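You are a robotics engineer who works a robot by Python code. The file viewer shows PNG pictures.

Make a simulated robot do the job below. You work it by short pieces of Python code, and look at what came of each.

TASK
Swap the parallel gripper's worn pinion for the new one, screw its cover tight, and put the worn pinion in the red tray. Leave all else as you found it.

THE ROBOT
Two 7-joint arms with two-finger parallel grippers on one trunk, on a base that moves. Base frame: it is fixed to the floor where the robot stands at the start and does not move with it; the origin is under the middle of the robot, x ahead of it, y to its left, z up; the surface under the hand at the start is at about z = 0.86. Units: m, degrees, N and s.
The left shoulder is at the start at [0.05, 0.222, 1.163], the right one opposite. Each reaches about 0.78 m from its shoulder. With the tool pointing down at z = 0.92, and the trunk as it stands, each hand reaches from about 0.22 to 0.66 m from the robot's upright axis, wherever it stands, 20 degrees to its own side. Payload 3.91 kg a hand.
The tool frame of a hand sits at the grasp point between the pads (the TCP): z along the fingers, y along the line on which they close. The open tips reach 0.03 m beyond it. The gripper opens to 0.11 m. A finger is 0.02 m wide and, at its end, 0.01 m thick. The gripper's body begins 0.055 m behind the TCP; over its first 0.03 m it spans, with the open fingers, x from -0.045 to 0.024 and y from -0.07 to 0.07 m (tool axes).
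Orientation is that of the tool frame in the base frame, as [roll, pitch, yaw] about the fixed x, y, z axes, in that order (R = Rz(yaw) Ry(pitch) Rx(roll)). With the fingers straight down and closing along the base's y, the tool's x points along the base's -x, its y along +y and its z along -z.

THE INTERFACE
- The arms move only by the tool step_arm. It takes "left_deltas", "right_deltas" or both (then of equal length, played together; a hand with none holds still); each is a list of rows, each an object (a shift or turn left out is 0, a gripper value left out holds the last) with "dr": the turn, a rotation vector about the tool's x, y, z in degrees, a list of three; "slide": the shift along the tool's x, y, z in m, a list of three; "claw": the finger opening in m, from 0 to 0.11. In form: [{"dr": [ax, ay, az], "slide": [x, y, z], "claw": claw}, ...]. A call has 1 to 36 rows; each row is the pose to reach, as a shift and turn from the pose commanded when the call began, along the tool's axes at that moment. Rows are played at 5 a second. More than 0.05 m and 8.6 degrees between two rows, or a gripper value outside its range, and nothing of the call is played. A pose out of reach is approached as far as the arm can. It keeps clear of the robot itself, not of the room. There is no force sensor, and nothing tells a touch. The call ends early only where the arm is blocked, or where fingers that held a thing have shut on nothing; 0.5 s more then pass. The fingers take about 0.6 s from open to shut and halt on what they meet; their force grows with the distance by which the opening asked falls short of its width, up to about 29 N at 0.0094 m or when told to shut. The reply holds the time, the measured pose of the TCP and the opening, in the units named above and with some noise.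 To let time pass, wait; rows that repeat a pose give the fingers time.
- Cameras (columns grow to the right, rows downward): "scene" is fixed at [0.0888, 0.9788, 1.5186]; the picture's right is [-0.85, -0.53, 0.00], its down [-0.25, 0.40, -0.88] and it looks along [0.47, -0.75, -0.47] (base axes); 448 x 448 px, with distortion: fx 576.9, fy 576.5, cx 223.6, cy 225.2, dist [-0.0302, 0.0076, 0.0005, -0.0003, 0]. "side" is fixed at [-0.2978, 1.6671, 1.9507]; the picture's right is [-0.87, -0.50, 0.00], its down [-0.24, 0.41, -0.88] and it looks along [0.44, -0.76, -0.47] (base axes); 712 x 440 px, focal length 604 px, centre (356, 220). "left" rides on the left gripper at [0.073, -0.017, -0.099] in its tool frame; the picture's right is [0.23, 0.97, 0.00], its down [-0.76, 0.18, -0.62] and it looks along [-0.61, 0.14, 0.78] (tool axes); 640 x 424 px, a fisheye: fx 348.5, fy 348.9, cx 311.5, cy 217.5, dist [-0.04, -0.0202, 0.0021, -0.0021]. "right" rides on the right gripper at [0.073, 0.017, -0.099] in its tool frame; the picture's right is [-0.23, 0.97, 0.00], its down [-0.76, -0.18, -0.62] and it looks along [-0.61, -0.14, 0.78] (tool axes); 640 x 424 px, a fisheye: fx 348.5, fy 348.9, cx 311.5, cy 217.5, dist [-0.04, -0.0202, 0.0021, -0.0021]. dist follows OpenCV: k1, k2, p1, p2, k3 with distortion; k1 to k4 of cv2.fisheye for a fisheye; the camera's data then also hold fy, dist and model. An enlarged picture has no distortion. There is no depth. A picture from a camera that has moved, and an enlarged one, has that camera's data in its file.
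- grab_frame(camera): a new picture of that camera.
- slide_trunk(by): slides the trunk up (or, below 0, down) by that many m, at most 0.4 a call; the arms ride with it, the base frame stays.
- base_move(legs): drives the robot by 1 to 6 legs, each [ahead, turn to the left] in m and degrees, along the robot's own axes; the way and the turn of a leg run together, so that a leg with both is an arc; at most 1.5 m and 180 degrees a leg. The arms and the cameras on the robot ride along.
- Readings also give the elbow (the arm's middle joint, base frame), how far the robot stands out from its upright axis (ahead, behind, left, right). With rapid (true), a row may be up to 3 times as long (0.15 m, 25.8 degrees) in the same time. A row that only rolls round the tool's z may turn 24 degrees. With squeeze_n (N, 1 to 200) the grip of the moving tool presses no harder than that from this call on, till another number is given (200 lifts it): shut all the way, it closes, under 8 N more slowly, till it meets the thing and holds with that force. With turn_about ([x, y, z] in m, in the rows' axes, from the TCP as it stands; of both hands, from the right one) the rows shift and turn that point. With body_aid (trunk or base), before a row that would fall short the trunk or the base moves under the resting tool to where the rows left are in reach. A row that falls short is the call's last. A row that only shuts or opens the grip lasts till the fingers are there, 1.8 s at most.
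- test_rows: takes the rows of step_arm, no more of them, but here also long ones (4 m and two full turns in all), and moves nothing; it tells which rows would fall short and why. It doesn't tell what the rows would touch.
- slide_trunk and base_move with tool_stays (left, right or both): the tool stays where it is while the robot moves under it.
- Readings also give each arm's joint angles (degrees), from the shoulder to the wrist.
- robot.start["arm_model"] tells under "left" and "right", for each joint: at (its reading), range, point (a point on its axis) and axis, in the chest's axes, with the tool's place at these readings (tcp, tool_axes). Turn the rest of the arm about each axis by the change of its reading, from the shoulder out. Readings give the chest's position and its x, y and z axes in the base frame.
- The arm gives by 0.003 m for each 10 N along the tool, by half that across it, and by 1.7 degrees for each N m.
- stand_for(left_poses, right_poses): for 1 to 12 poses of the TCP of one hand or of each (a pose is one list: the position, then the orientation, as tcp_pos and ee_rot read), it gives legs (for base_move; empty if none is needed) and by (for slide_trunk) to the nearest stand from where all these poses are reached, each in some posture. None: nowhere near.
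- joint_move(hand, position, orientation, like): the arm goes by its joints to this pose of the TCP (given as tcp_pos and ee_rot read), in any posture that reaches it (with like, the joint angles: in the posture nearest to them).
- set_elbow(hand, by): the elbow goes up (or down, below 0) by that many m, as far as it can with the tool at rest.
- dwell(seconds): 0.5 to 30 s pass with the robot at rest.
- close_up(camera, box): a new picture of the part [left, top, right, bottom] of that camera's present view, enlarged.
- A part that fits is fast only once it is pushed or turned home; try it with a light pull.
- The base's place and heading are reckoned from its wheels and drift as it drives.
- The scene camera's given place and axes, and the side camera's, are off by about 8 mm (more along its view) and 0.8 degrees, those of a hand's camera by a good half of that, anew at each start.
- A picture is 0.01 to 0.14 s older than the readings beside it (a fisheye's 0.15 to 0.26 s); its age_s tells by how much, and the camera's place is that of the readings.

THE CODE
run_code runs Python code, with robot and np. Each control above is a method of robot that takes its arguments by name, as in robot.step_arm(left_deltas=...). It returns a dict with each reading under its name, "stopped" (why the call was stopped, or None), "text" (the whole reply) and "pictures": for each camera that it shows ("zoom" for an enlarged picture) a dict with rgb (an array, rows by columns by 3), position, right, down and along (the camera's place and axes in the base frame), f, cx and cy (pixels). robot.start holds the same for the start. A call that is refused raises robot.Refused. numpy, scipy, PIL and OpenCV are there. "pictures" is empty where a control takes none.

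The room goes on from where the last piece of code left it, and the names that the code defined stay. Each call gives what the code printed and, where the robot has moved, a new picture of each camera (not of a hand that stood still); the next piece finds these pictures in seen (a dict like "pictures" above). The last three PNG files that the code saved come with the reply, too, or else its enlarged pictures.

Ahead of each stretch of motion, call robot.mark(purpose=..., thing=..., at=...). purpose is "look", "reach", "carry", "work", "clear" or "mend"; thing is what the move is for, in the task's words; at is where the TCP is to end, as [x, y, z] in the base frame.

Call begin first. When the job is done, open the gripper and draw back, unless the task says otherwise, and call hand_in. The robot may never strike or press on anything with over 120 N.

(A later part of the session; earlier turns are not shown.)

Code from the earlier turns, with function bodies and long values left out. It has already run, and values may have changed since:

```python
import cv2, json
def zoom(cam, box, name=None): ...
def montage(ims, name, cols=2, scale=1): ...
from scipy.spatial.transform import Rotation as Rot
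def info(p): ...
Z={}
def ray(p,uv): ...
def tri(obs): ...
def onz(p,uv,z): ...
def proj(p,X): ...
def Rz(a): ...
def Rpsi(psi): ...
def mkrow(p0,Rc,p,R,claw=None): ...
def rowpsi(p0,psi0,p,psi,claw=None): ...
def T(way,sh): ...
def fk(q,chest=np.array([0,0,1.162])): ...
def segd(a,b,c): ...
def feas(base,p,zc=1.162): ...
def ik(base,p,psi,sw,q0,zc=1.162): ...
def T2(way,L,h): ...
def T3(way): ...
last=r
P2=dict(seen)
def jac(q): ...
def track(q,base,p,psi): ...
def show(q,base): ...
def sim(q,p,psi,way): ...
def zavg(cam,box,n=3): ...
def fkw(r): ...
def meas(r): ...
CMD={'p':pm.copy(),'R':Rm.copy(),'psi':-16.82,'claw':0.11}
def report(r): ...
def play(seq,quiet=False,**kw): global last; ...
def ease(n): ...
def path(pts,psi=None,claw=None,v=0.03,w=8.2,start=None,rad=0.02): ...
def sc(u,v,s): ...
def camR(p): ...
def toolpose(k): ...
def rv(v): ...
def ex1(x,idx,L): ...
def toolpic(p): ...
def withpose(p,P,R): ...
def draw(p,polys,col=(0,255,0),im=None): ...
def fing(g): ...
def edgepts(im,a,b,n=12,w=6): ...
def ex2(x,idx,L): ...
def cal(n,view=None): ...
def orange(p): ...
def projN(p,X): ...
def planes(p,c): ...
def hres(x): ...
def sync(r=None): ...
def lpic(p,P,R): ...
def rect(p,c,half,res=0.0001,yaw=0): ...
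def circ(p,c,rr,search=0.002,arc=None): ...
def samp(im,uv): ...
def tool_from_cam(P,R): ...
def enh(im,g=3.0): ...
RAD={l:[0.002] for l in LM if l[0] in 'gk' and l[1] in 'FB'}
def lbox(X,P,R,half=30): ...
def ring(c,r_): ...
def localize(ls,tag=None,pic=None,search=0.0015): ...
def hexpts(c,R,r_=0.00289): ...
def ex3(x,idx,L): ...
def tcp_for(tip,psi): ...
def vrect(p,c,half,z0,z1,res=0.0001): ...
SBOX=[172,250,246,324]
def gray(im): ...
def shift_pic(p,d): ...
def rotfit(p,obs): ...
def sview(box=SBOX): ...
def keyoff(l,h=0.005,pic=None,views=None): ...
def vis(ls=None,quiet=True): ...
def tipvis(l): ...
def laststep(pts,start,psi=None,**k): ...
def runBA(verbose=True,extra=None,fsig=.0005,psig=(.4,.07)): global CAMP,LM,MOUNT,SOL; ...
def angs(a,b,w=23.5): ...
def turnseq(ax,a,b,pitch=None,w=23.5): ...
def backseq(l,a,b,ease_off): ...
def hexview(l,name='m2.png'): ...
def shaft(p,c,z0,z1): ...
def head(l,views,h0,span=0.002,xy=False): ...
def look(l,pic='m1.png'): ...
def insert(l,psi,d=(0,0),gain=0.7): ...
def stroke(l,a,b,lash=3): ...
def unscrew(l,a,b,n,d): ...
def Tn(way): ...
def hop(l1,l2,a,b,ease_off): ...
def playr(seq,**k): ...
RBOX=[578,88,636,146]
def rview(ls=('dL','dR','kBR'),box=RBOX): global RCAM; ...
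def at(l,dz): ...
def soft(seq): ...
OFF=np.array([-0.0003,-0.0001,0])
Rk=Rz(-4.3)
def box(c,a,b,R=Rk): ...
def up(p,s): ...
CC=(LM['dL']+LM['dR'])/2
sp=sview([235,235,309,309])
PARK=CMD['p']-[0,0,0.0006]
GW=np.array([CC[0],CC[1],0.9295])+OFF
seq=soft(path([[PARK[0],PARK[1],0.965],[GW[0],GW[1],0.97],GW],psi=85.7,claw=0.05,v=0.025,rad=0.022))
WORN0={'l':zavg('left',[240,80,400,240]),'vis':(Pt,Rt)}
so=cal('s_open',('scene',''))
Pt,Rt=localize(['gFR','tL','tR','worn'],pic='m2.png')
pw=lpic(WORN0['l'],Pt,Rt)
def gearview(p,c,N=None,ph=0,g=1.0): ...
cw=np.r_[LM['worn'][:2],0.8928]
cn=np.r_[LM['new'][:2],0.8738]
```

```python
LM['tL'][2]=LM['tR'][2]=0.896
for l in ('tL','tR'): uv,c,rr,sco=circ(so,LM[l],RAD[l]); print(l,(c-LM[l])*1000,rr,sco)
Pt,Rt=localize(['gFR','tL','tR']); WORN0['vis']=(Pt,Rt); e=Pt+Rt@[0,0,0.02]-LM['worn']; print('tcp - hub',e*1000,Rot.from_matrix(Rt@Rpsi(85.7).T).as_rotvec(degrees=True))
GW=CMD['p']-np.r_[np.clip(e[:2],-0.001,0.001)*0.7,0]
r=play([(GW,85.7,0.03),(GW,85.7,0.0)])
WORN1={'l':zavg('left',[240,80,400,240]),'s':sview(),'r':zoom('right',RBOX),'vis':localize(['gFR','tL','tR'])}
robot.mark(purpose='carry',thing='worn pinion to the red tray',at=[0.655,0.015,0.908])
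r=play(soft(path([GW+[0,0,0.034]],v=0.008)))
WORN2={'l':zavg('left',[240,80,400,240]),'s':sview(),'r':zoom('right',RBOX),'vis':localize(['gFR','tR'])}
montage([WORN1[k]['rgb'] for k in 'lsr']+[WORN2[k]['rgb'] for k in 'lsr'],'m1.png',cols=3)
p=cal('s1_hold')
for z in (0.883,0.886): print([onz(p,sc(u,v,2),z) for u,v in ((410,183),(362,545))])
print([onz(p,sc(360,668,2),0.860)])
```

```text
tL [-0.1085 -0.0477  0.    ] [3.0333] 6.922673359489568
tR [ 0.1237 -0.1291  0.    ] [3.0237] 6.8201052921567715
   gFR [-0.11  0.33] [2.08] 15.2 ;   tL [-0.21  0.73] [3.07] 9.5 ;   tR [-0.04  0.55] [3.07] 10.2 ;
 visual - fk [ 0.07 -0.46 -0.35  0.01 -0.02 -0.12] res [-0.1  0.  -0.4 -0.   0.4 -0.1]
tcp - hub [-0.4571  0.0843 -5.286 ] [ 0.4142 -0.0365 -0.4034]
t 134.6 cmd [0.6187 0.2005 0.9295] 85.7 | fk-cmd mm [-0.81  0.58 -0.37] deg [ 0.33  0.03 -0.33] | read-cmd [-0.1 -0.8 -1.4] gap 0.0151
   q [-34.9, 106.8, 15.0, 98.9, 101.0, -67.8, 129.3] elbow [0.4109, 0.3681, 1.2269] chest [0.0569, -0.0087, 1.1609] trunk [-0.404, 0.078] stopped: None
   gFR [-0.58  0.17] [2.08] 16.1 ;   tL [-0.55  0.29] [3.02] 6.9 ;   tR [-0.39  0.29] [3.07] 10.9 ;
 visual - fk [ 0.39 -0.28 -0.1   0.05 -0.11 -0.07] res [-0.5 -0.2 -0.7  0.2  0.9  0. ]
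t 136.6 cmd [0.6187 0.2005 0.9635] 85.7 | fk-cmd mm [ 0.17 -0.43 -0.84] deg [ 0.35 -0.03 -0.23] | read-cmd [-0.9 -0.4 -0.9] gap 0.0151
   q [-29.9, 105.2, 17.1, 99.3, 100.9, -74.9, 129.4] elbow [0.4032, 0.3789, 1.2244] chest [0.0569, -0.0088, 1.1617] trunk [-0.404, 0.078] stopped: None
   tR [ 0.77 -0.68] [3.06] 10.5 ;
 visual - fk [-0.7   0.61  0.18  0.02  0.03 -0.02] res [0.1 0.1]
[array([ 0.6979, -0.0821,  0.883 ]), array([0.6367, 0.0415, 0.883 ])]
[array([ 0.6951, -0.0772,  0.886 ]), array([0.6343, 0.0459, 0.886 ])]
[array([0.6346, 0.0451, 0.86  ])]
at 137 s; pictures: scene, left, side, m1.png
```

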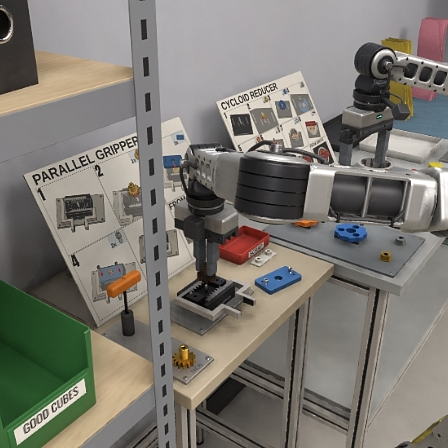

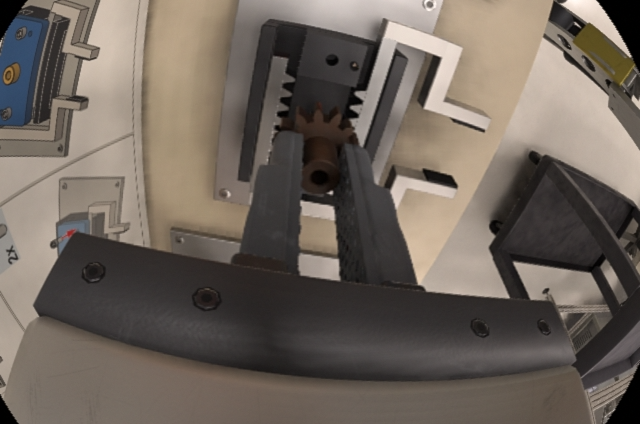

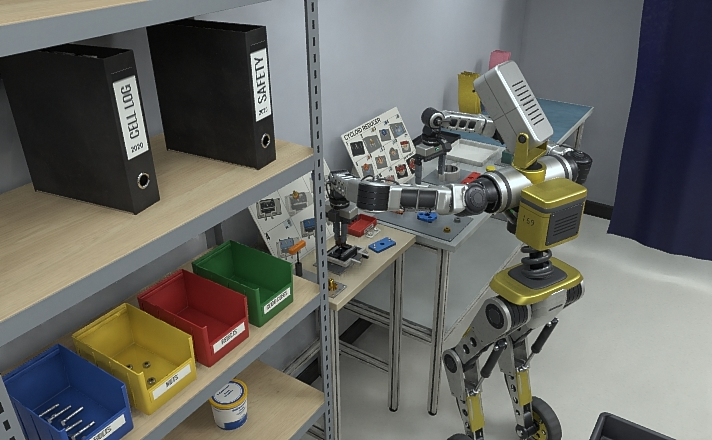

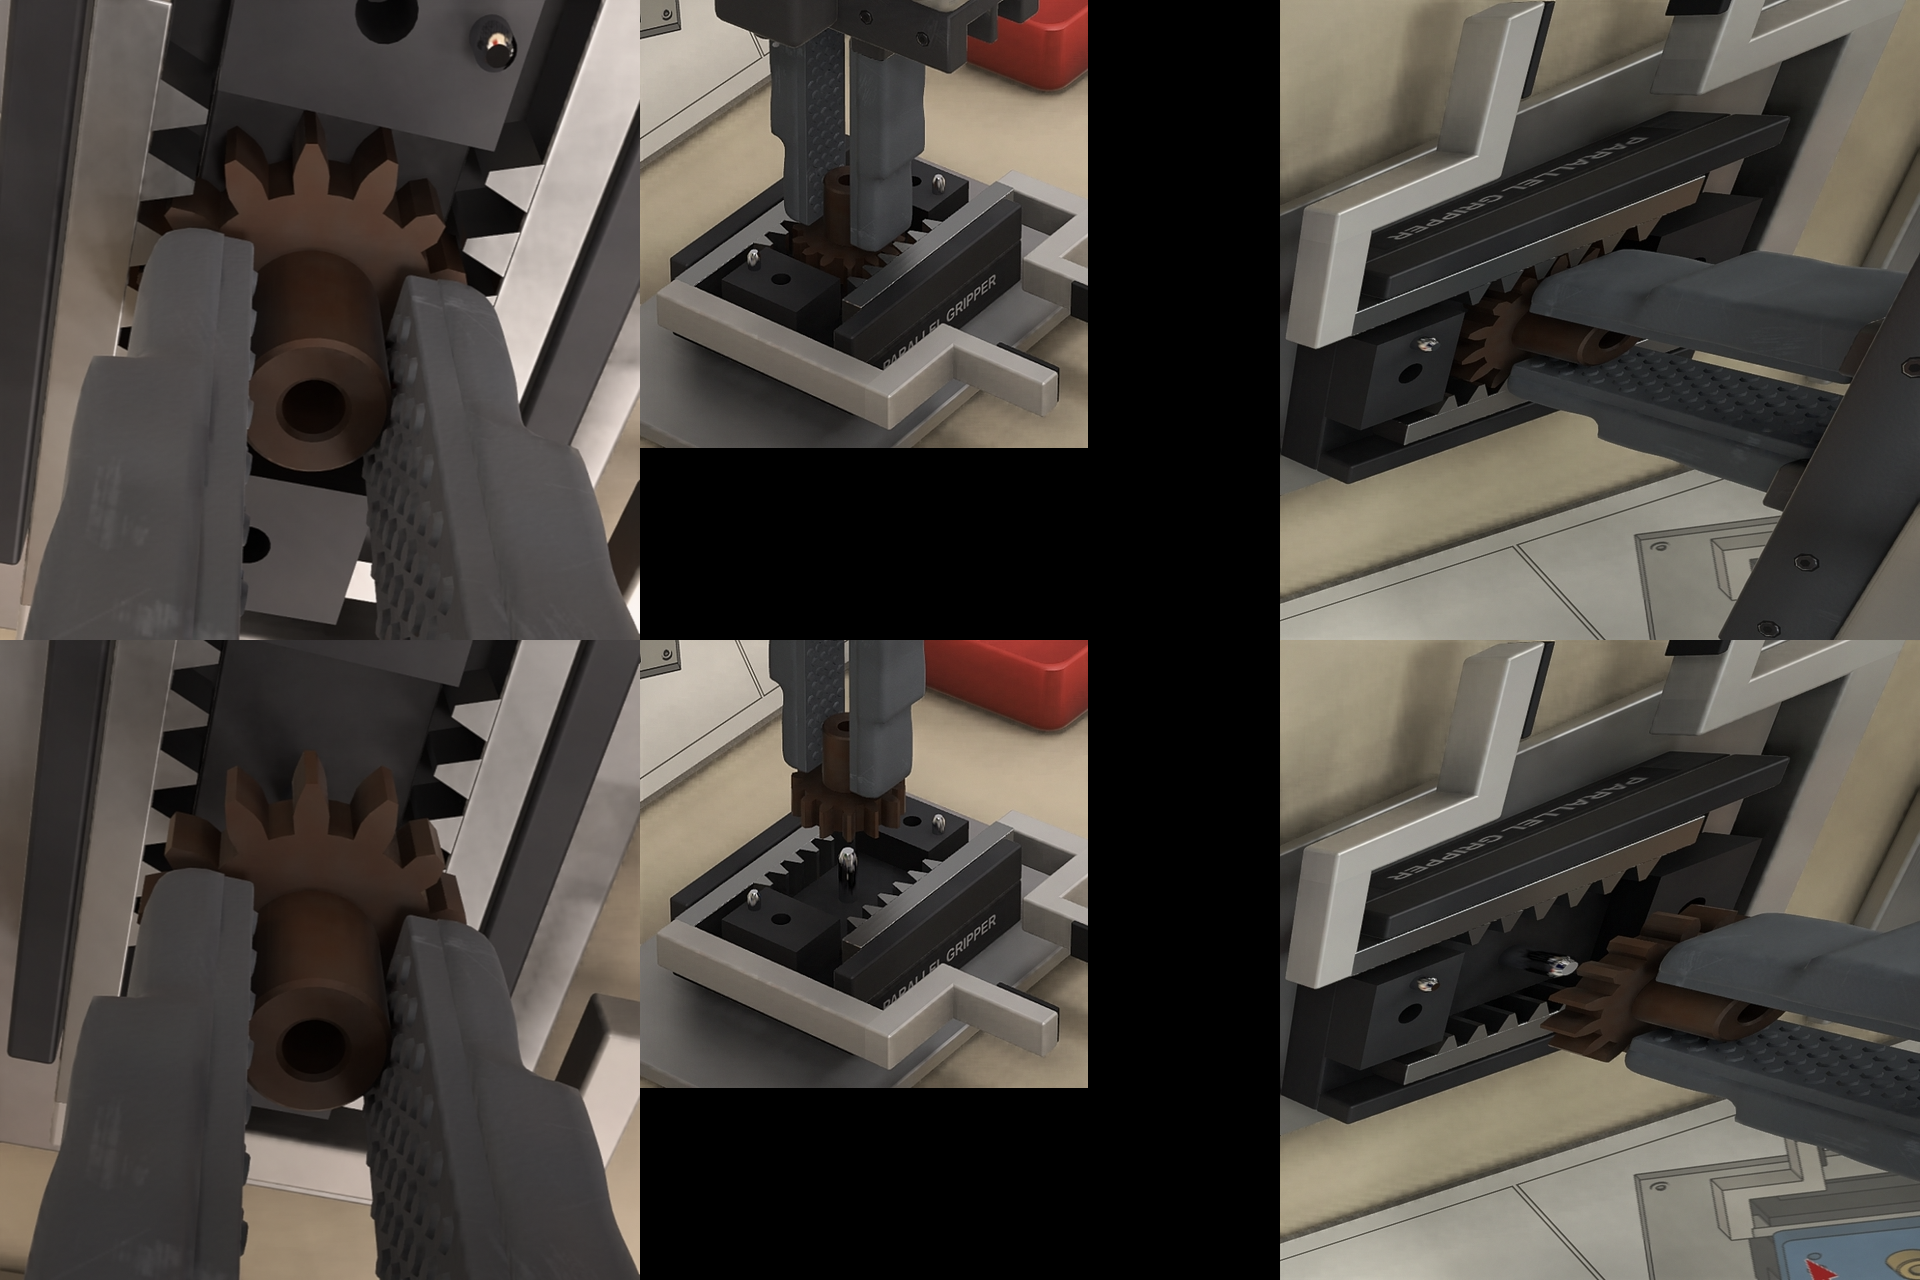

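```python
S=cal(robot.start['pictures']['scene'],('scene',''))
b0=onz(S,(97,328),0.86); o,dv=ray(S,(25,176)); nrm=Rk@[0,1,0]; top=o+dv*((b0-o)@nrm)/(dv@nrm); print('board',b0,top,np.degrees(np.arctan2(top[0]-b0[0],top[2]-b0[2])))
TR=np.array([0.666,0.0,0.9072])
im=draw(up(cal('s1_hold'),2),[ring(np.r_[TR[:2],0.886],0.02),ring(np.r_[TR[:2],0.8625],0.02),box(np.array([0.665,-0.016,0.886]),0.037,0.062)])
montage([im],'m1.png',cols=1)
Tn([([TR[0],TR[1],0.965],85.7),(TR,85.7),([TR[0],TR[1],0.965],85.7),([0.556,0.366,0.965],85.7),([0.556,0.366,0.91],85.7)])
q=sim(last['left_joint angles'],CMD['p'],85.7,[([TR[0],TR[1],0.965],85.7),(TR,85.7),([TR[0],TR[1],0.965],85.7),([0.556,0.366,0.955],85.7),([0.556,0.366,0.91],85.7)])
```

```text
board [0.7457 0.3706 0.86  ] [0.8884 0.3599 1.1238] 28.4086821689414
every row is in reach
[np.float64(0.666), np.float64(0.0), 0.965] 85.7 [-61. 142.  38.  78. 122. -65. 138.] [0.4883 0.1987 1.2658] 0.276 0.131
[0.666  0.     0.9072] 85.7 [-66. 146.  31.  76. 126. -56. 136.] [0.4962 0.1772 1.2491] 0.298 0.277
[np.float64(0.666), np.float64(0.0), 0.965] 85.7 [-59. 145.  32.  78. 127. -62. 135.] [0.4849 0.1885 1.2775] 0.287 0.287
[0.556, 0.366, 0.955] 85.7 [ 21. 120. -55. 101. 116. -57. 100.] [0.3117 0.408  1.293 ] 0.096 0.096
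[0.556, 0.366, 0.91] 85.7 [ 18. 115. -57. 100. 112. -52. 101.] [0.3282 0.4111 1.2716] 0.094 0.094
at 137 s; pictures: scene, side, m1.png
```

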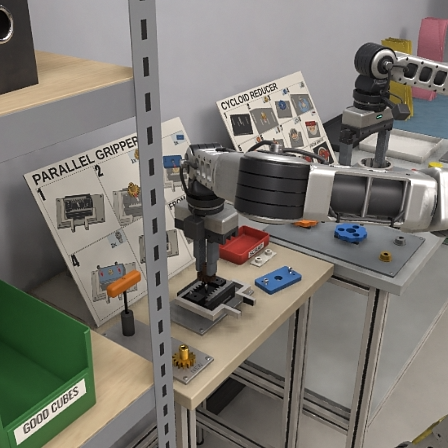

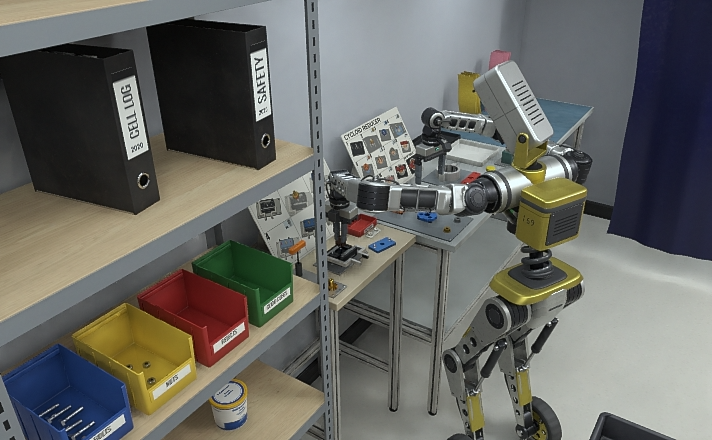

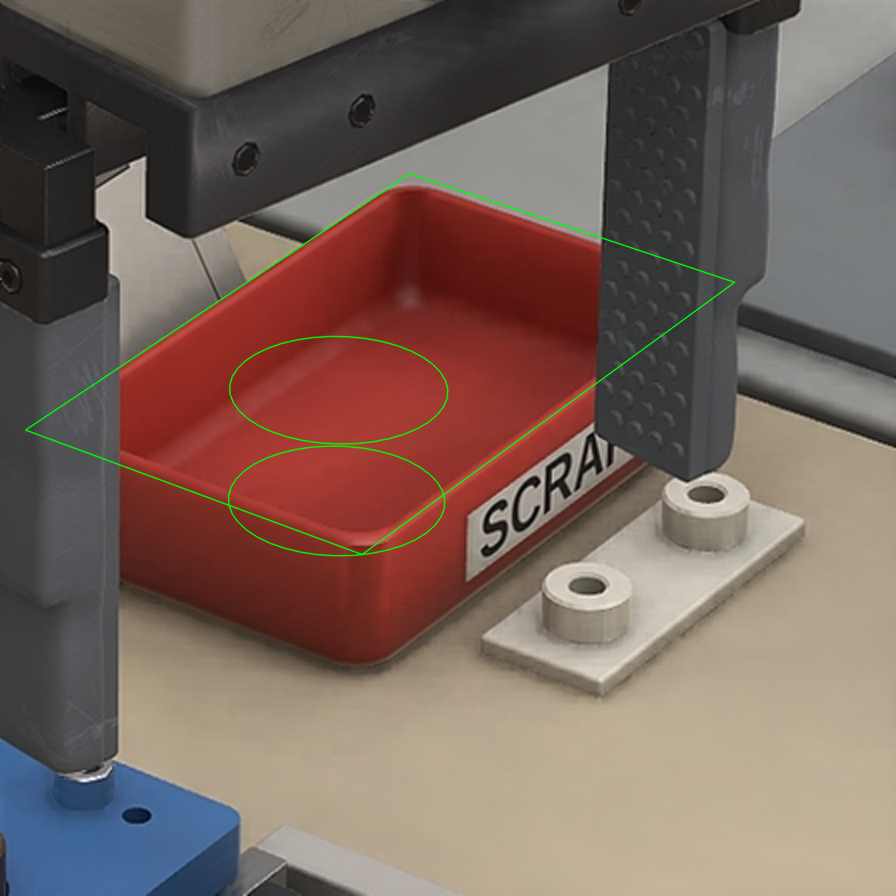

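```python
for z in (0.84,0.86,0.88): print(onz(P2['right'],(365,261),z))
b1=onz(P2['right'],(365,261),0.86); o,dv=ray(S,(218,100)); print(o+dv*((b1-o)@nrm)/(dv@nrm))
```

```text
[ 0.7317 -0.1981  0.84  ]
[ 0.7118 -0.1917  0.86  ]
[ 0.692  -0.1852  0.88  ]
[ 0.8447 -0.2017  1.1321]
at 137 s; pictures: none, as the robot has not moved
```

```python
TR=np.array([0.666,0.008,0.9068])
robot.mark(purpose='carry',thing='worn pinion to the red tray',at=TR.tolist())
seq=path([[TR[0],TR[1],0.96],TR+[0,0,0.005]],v=0.025,rad=0.02)+[(TR+[0,0,z],85.7,None) for z in (0.002,0.0001,0)]
r=play(seq)
Z['s_empty']=zavg('scene',SBOX)
montage([zoom('left',[190,20,450,280])['rgb'],zoom('scene',[205,205,279,279])['rgb'],Z['s_empty']['rgb']],'m1.png',cols=3)
```

```text
t 139.7 cmd [0.666  0.008  0.9068] 85.7 | fk-cmd mm [ 0.29 -0.37  0.8 ] deg [ 0.14 -0.06 -0.25] | read-cmd [ 0.2 -0.7  0.8] gap 0.0151
   q [-66.7, 143.5, 34.0, 76.7, 122.5, -57.4, 136.4] elbow [0.4961, 0.1878, 1.2422] chest [0.0566, -0.0087, 1.1617] trunk [-0.404, 0.078] stopped: None
at 140 s; pictures: scene, left, side, m1.png
```

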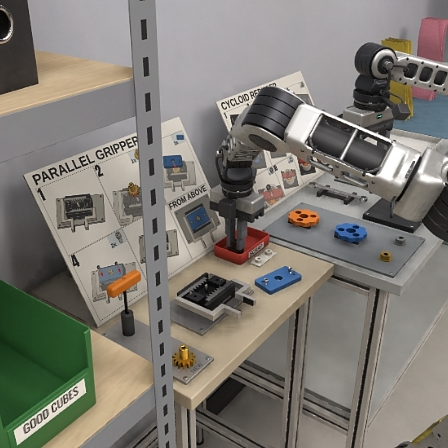

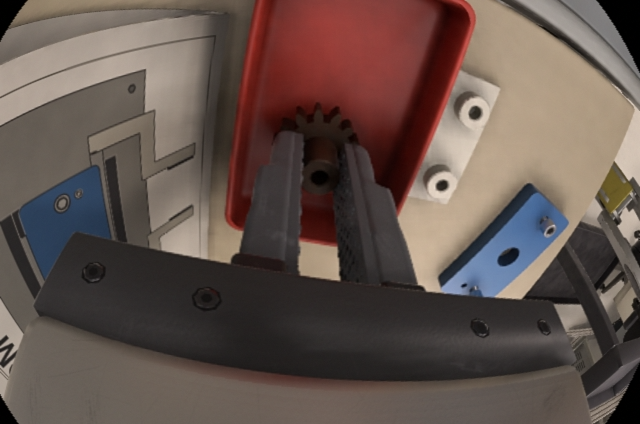

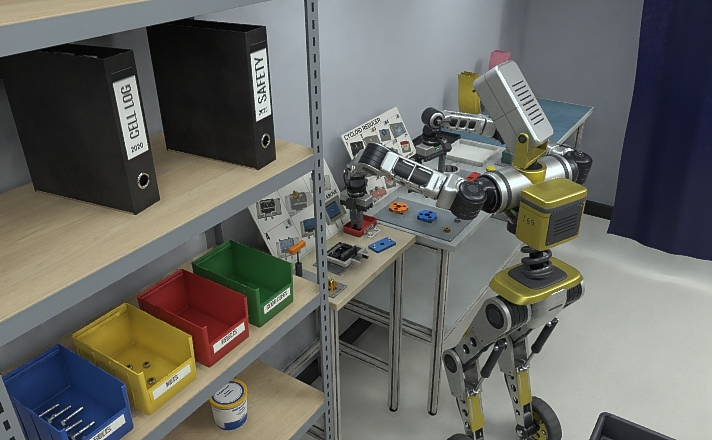

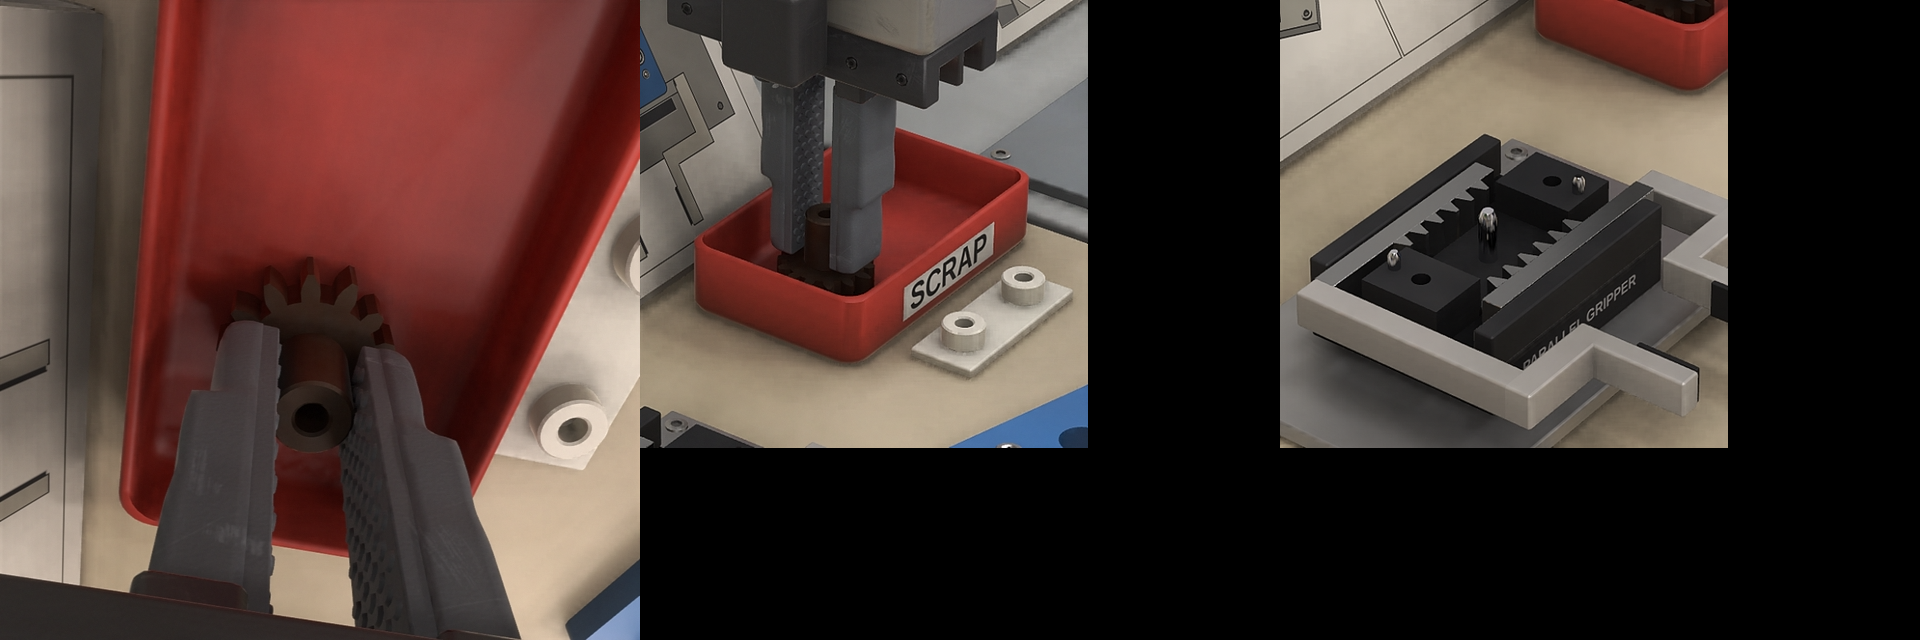

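```python
robot.mark(purpose='clear',thing='worn pinion',at=(TR+[0,0,0.05]).tolist())
r=play([(TR,85.7,0.032)])
GN=np.array([LM['new'][0],LM['new'][1],0.9104])+OFF
robot.mark(purpose='reach',thing='new pinion',at=GN.tolist())
seq=soft(path([[TR[0],TR[1],0.965],[GN[0],GN[1],0.96],GN],v=0.03,rad=0.02)); n=len(seq)
seq=[(p,a,float(np.interp(i/n,[0.25,0.6],[0.032,0.05]))) for i,(p,a,c) in enumerate(seq)]
r=play(seq)
Pt,Rt=localize(['kFR','kFL','kBR','gFL','new']); e=Pt+Rt@[0,0,0.02]-LM['new']; print('tcp - hub',e*1000,Rot.from_matrix(Rt@Rpsi(85.7).T).as_rotvec(degrees=True))
NEW0={'l':zavg('left',[240,80,400,240]),'vis':(Pt,Rt)}
montage([NEW0['l']['rgb'],zoom('scene',[205,205,279,279])['rgb'],zoom('scene',[148,312,222,386])['rgb']],'m1.png',cols=3)
```

```text
t 140.5 cmd [0.666  0.008  0.9068] 85.7 | fk-cmd mm [ 0.34  0.   -0.38] deg [ 0.13 -0.09 -0.22] | read-cmd [0.1 0.1 0.3] gap 0.0324
   q [-66.8, 143.5, 33.9, 76.7, 122.5, -57.2, 136.4] elbow [0.4961, 0.1878, 1.2422] chest [0.0568, -0.0087, 1.1616] trunk [-0.404, 0.078] stopped: None
t 144.6 cmd [0.5557 0.3658 0.9104] 85.7 | fk-cmd mm [ 0.16 -0.21  0.64] deg [ 0.03 -0.08 -0.  ] | read-cmd [-0.5  1.1  1. ] gap 0.0491
   q [19.8, 114.9, -57.8, 100.3, 111.5, -52.8, 102.0] elbow [0.3283, 0.413, 1.2679] chest [0.0568, -0.0087, 1.1617] trunk [-0.404, 0.078] stopped: None
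   kFR [ 0.57 -0.46] [2.03] 16.7 ;   kFL [ 0.63 -0.56] [2.03] 16.2 ;   kBR [ 0.65 -0.34] [2.] 9.5 ;   new [ 0.5  -0.62] [3.28 8.  ] 18.5 ;
 visual - fk [-0.45  0.43  0.26 -0.03  0.08  0.04] res [-0.2 -0.3  0.4 -0.2  0.5 -0.6 -0.2  0.6]
tcp - hub [-0.5944  0.1168 -3.9375] [-0.0047 -0.0012  0.0379]
at 145 s; pictures: scene, left, side, m1.png
```

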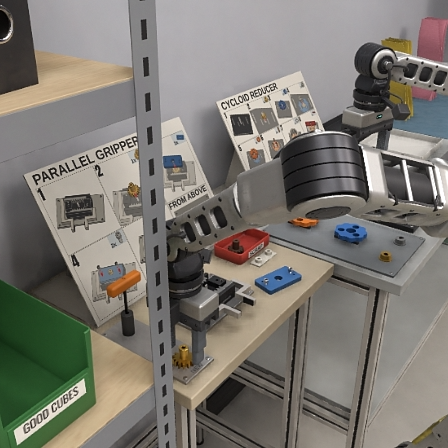

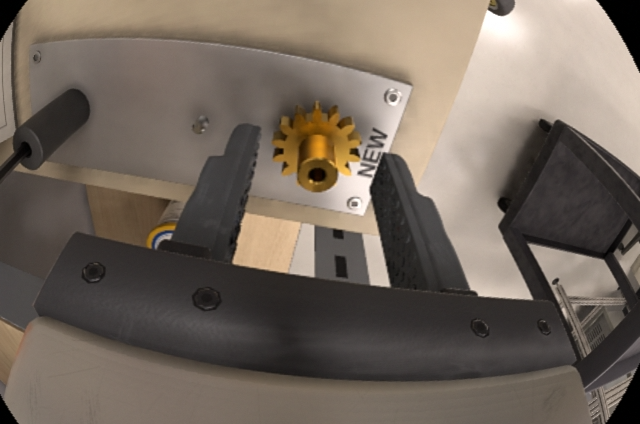

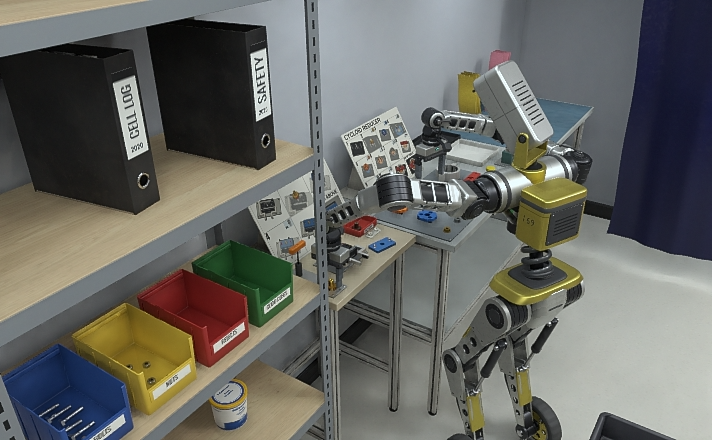

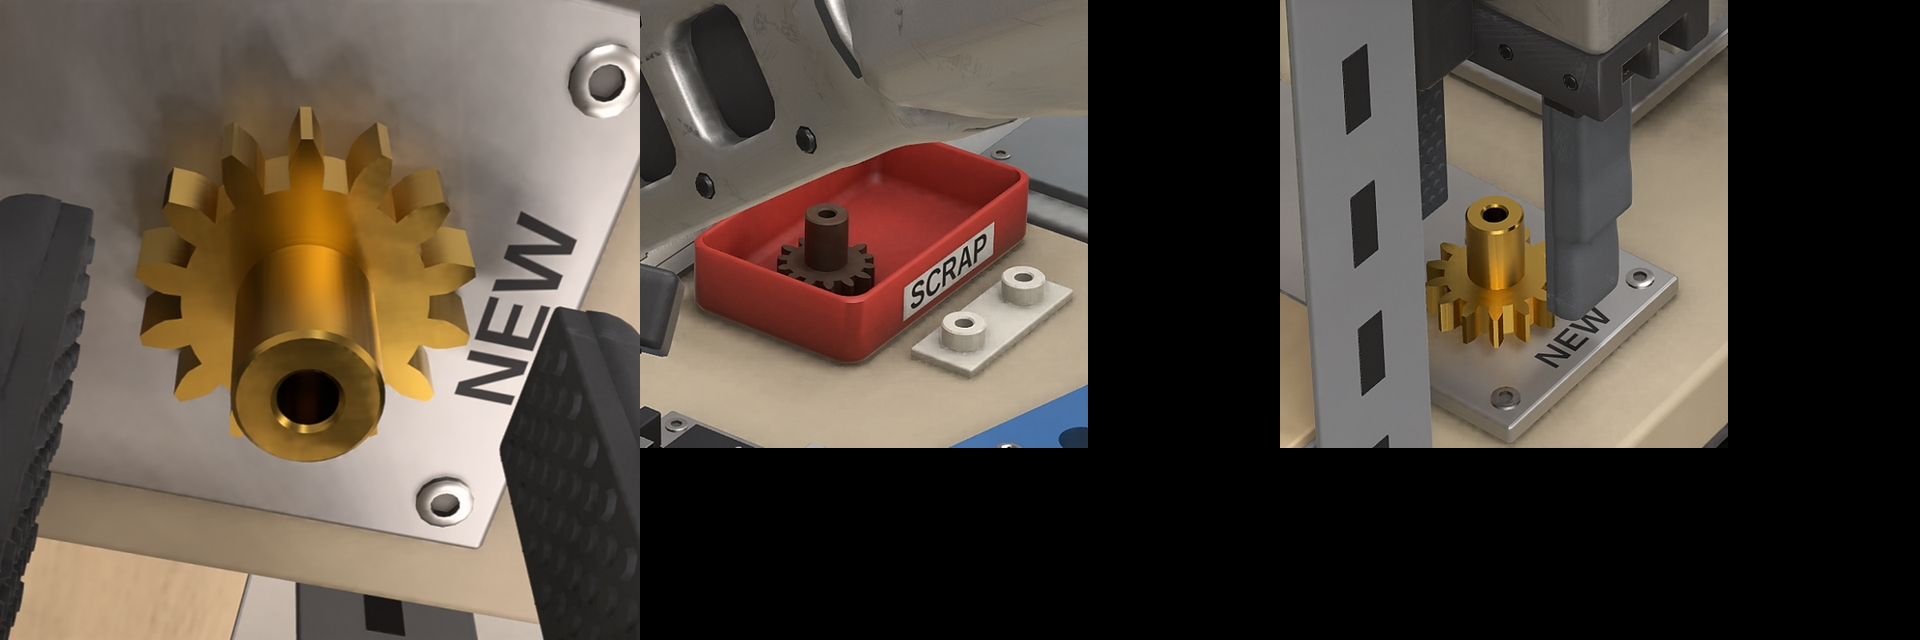

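```python
GN=CMD['p']+[0.0005,0,-0.001]
r=play([(GN,85.7,0.03),(GN,85.7,0.0)])
NEW1={'l':zavg('left',[240,80,400,240]),'vis':localize(['kFR','kBR'])}
if 0.014<r['left_finger_gap']<0.017:
    robot.mark(purpose='carry',thing='new pinion onto the gripper pin',at=GW.tolist())
    seq=path([GN+[0,0,0.02]],v=0.008)[:-1]; s0=seq[-1][0]
    seq+=soft(path([[GN[0],GN[1],0.968],[GW[0],GW[1],0.968],GW+[0,0,0.019]],start=(s0,85.7,0),v=0.02,rad=0.018))
    r=play(seq)
    Pt,Rt=localize(['gFR','tR','gBL']); print('tcp - hub',(Pt+Rt@[0,0,0.044]-LM['worn'])*1000,Rot.from_matrix(Rt@Rpsi(85.7).T).as_rotvec(degrees=True))
    NEW2={'l':zavg('left',[240,80,400,240]),'s':sview(),'r':zoom('right',RBOX),'vis':(Pt,Rt)}
    montage([NEW2[k]['rgb'] for k in 'lsr'],'m1.png',cols=3)
```

```text
t 145.2 cmd [0.5562 0.3658 0.9094] 85.7 | fk-cmd mm [0.32 0.85 0.65] deg [ 0.12 -0.07 -0.01] | read-cmd [-0.  -0.4  0.6] gap 0.0152
   q [19.7, 114.7, -57.8, 100.0, 111.4, -52.8, 101.9] elbow [0.3253, 0.4126, 1.2679] chest [0.0566, -0.0088, 1.1617] trunk [-0.404, 0.078] stopped: None
   kFR [0.23 0.58] [2.05] 16.5 ;   kBR [1.16 0.55] [2.] 9.9 ;
 visual - fk [-0.36 -0.41 -0.56  0.    0.05  0.01] res [ 0.  -0.1  0.3 -0.1]
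t 149.0 cmd [0.6187 0.2005 0.9485] 85.7 | fk-cmd mm [-0.43  0.57 -0.13] deg [ 0.03 -0.09  0.02] | read-cmd [-0.3  1.2  0.1] gap 0.0152
   q [-28.5, 109.0, 9.8, 99.3, 104.2, -68.2, 128.6] elbow [0.4078, 0.3717, 1.2411] chest [0.0569, -0.0088, 1.1617] trunk [-0.404, 0.078] stopped: None
   tR [ 0.56 -0.48] [3.06] 10.2 ;   gBL [ 0.56 -0.6 ] [2.06] 8.6 ;
 visual - fk [-0.53  0.43  0.14  0.02  0.02  0.02] res [0.  0.  0.1 0.1]
tcp - hub [-0.8551  0.9737 -9.9059] [ 0.0493 -0.0681  0.0375]
at 149 s; pictures: scene, left, side, m1.png
```

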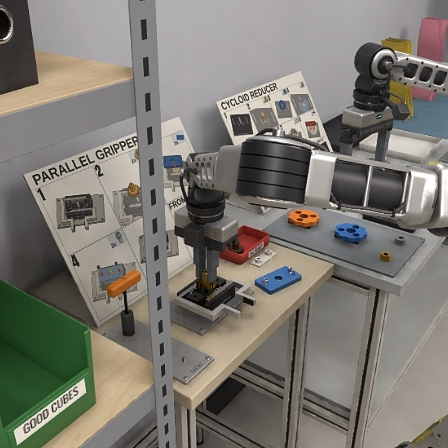

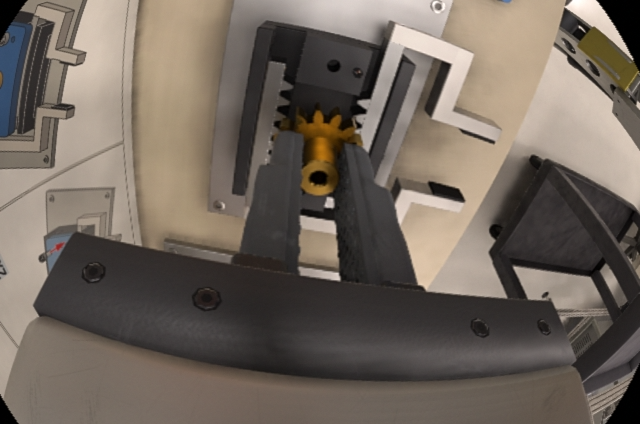

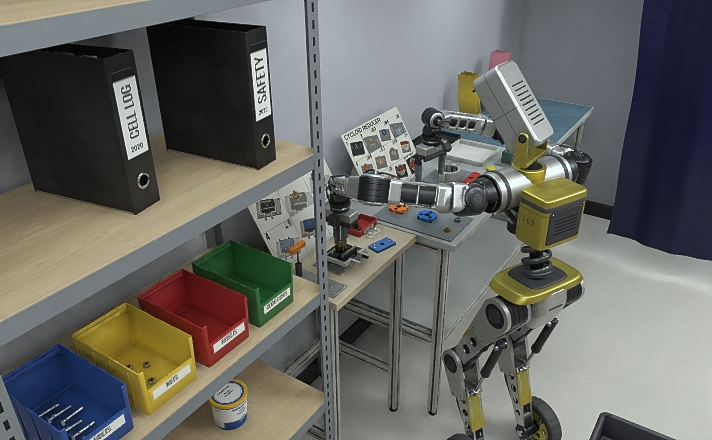

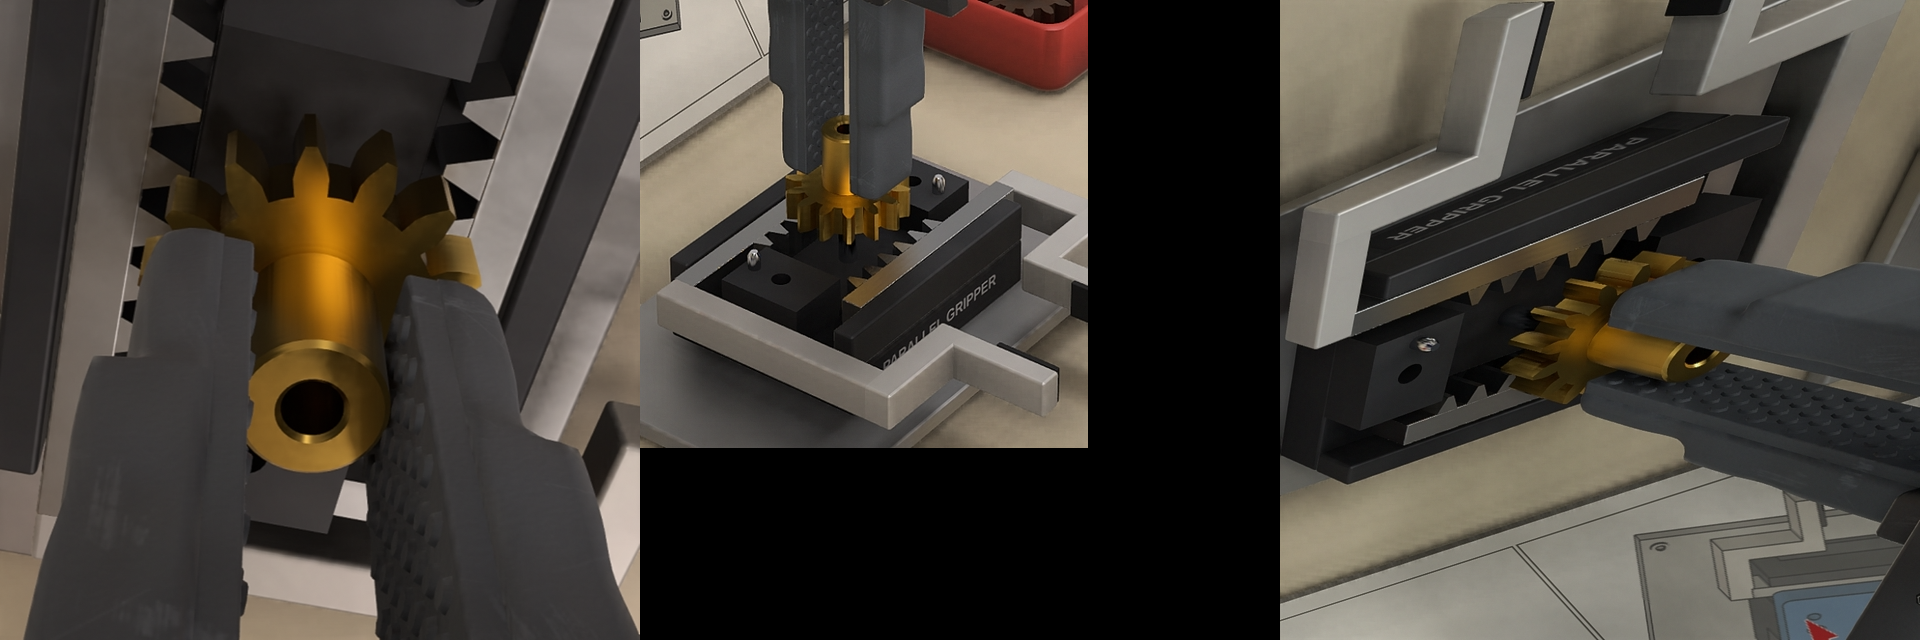

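```python
tp=toolpic(NEW2['l']); zt=(NEW1['vis'][1].T@(LM['new']-NEW1['vis'][0]))[2]
uv,HUB,rr,sco=circ(tp,np.array([0,0,zt]),RAD['new']); print('hub in tool',HUB*1000,rr)
e=(Pt+Rt@(HUB+[0,0,0.029])-CC)[:2]; print(e*1000)
p1=CMD['p']-np.r_[e*0.85,0]
r=play([(p1-[0,0,z],85.7,None) for z in (0.0008,0.003,0.0055,0.0074,0.0075)])
def pinlook():
    Pt,Rt=localize(['gFR','tR']); h=Pt+Rt@HUB; print('hub - seat',(h-LM['worn'])*1000,Rot.from_matrix(Rt@Rpsi(85.7).T).as_rotvec(degrees=True))
    z=zavg('left',[240,80,400,240],2)
    montage([z['rgb'],sview()['rgb'],gearview(lpic(z,Pt,Rt),np.r_[CC[:2],0.8948],14,-4.3,1.3)],'m1.png',cols=3); return h-LM['worn']
e=pinlook()
```

```text
hub in tool [ 0.179  -0.2213 14.2604] [3.3414 7.989 ]
[-0.688   0.6813]
t 150.2 cmd [0.6193 0.1999 0.941 ] 85.7 | fk-cmd mm [-0.77  0.67 -0.58] deg [0.15 0.03 0.05] | read-cmd [ 0.6 -0.4 -0.5] gap 0.0152
   q [-30.6, 109.4, 10.3, 99.0, 104.2, -66.8, 128.7] elbow [0.4102, 0.3649, 1.2433] chest [0.0568, -0.0087, 1.1617] trunk [-0.404, 0.078] stopped: None
   gFR [0.   0.29] [2.06] 16.1 ;   tR [-0.22  0.17] [3.05] 10.3 ;
 visual - fk [ 0.31 -0.25  0.41 -0.04  0.04 -0.03] res [ 0.3  0.1 -0.3 -0.1]
hub - seat [ 0.3724 -0.3872 12.1512] [0.1123 0.0763 0.0194]
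at 150 s; pictures: scene, left, side, m1.png
```

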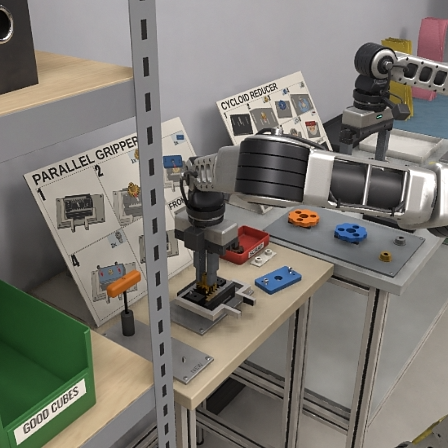

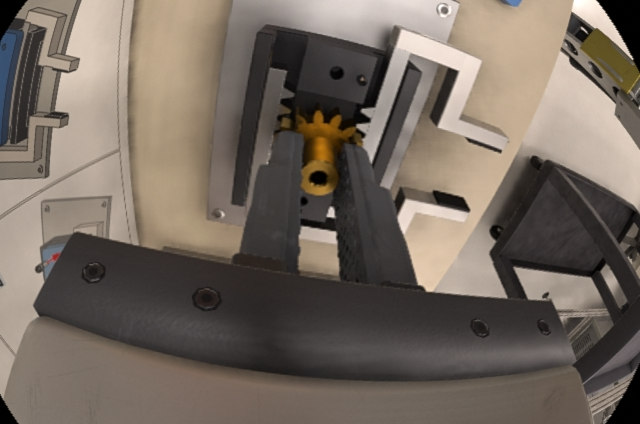

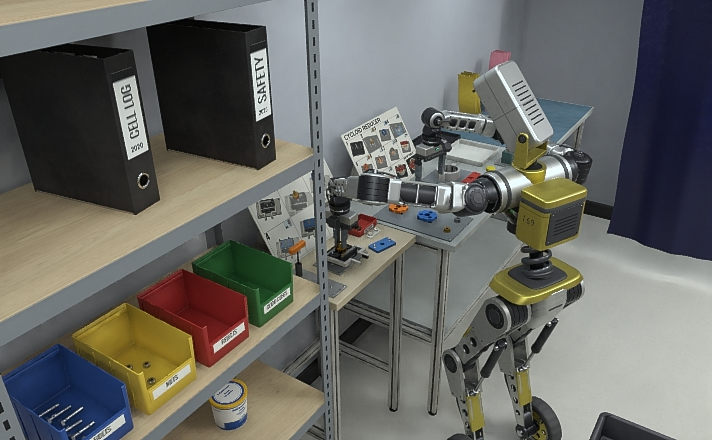

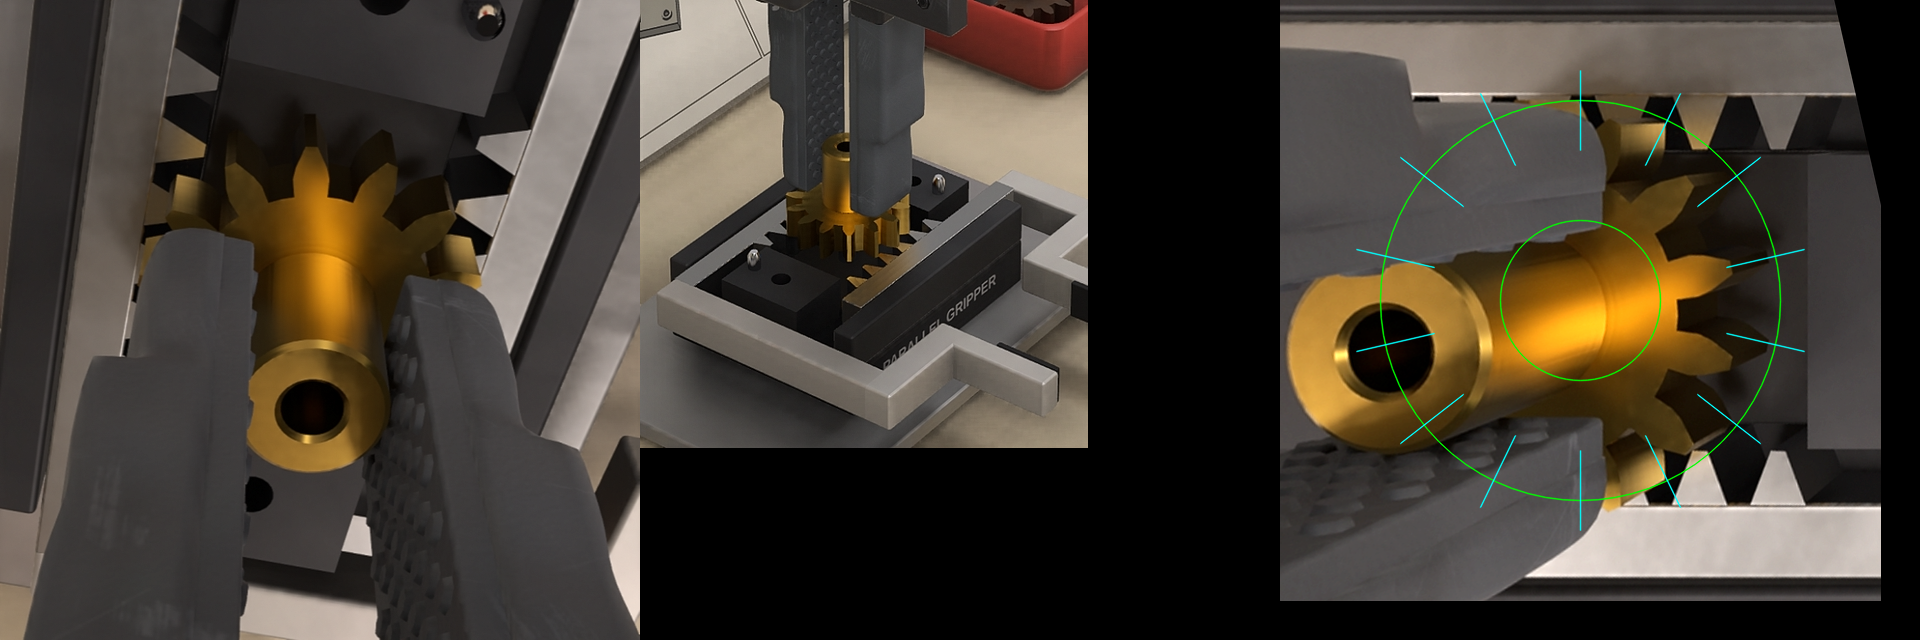

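```python
robot.mark(purpose='work',thing='press the new pinion home between the racks',at=(CMD['p']-[0,0,0.013]).tolist())
p1=CMD['p']+[-0.0002,0.0003,0]
r=play([(p1-[0,0,z],85.7,None) for z in (0.001,0.003,0.0055)])
if (meas(r)[0]-CMD['p'])[2]<0.0015:
    r=play([(p1-[0,0,z],85.7,None) for z in (0.008,0.011,0.0133,0.0134)])
e=pinlook()
```

```text
t 151.1 cmd [0.6191 0.2002 0.9355] 85.7 | fk-cmd mm [-0.71  0.09  0.17] deg [ 0.06 -0.04  0.04] | read-cmd [-1.7  0.8  1.5] gap 0.0152
   q [-31.5, 109.4, 10.4, 99.0, 104.0, -65.9, 128.8] elbow [0.4098, 0.3668, 1.2382] chest [0.0569, -0.0087, 1.1617] trunk [-0.404, 0.078] stopped: None
t 152.0 cmd [0.6191 0.2002 0.9276] 85.7 | fk-cmd mm [0.04 0.55 0.71] deg [ 0.08 -0.05  0.02] | read-cmd [-0.   0.4  1.3] gap 0.0152
   q [-33.3, 109.6, 10.8, 98.6, 103.9, -64.6, 128.7] elbow [0.4138, 0.3627, 1.2384] chest [0.0564, -0.0087, 1.1618] trunk [-0.404, 0.078] stopped: None
   gFR [0.42 0.09] [2.07] 15.6 ;   tR [0.35 0.05] [3.05] 10.1 ;
 visual - fk [-0.31 -0.08  0.13 -0.01  0.02 -0.01] res [0.1 0.  0.  0. ]
hub - seat [ 0.3831 -0.0556 -0.2399] [ 0.0748 -0.037   0.0127]
at 152 s; pictures: scene, left, side, m1.png
```

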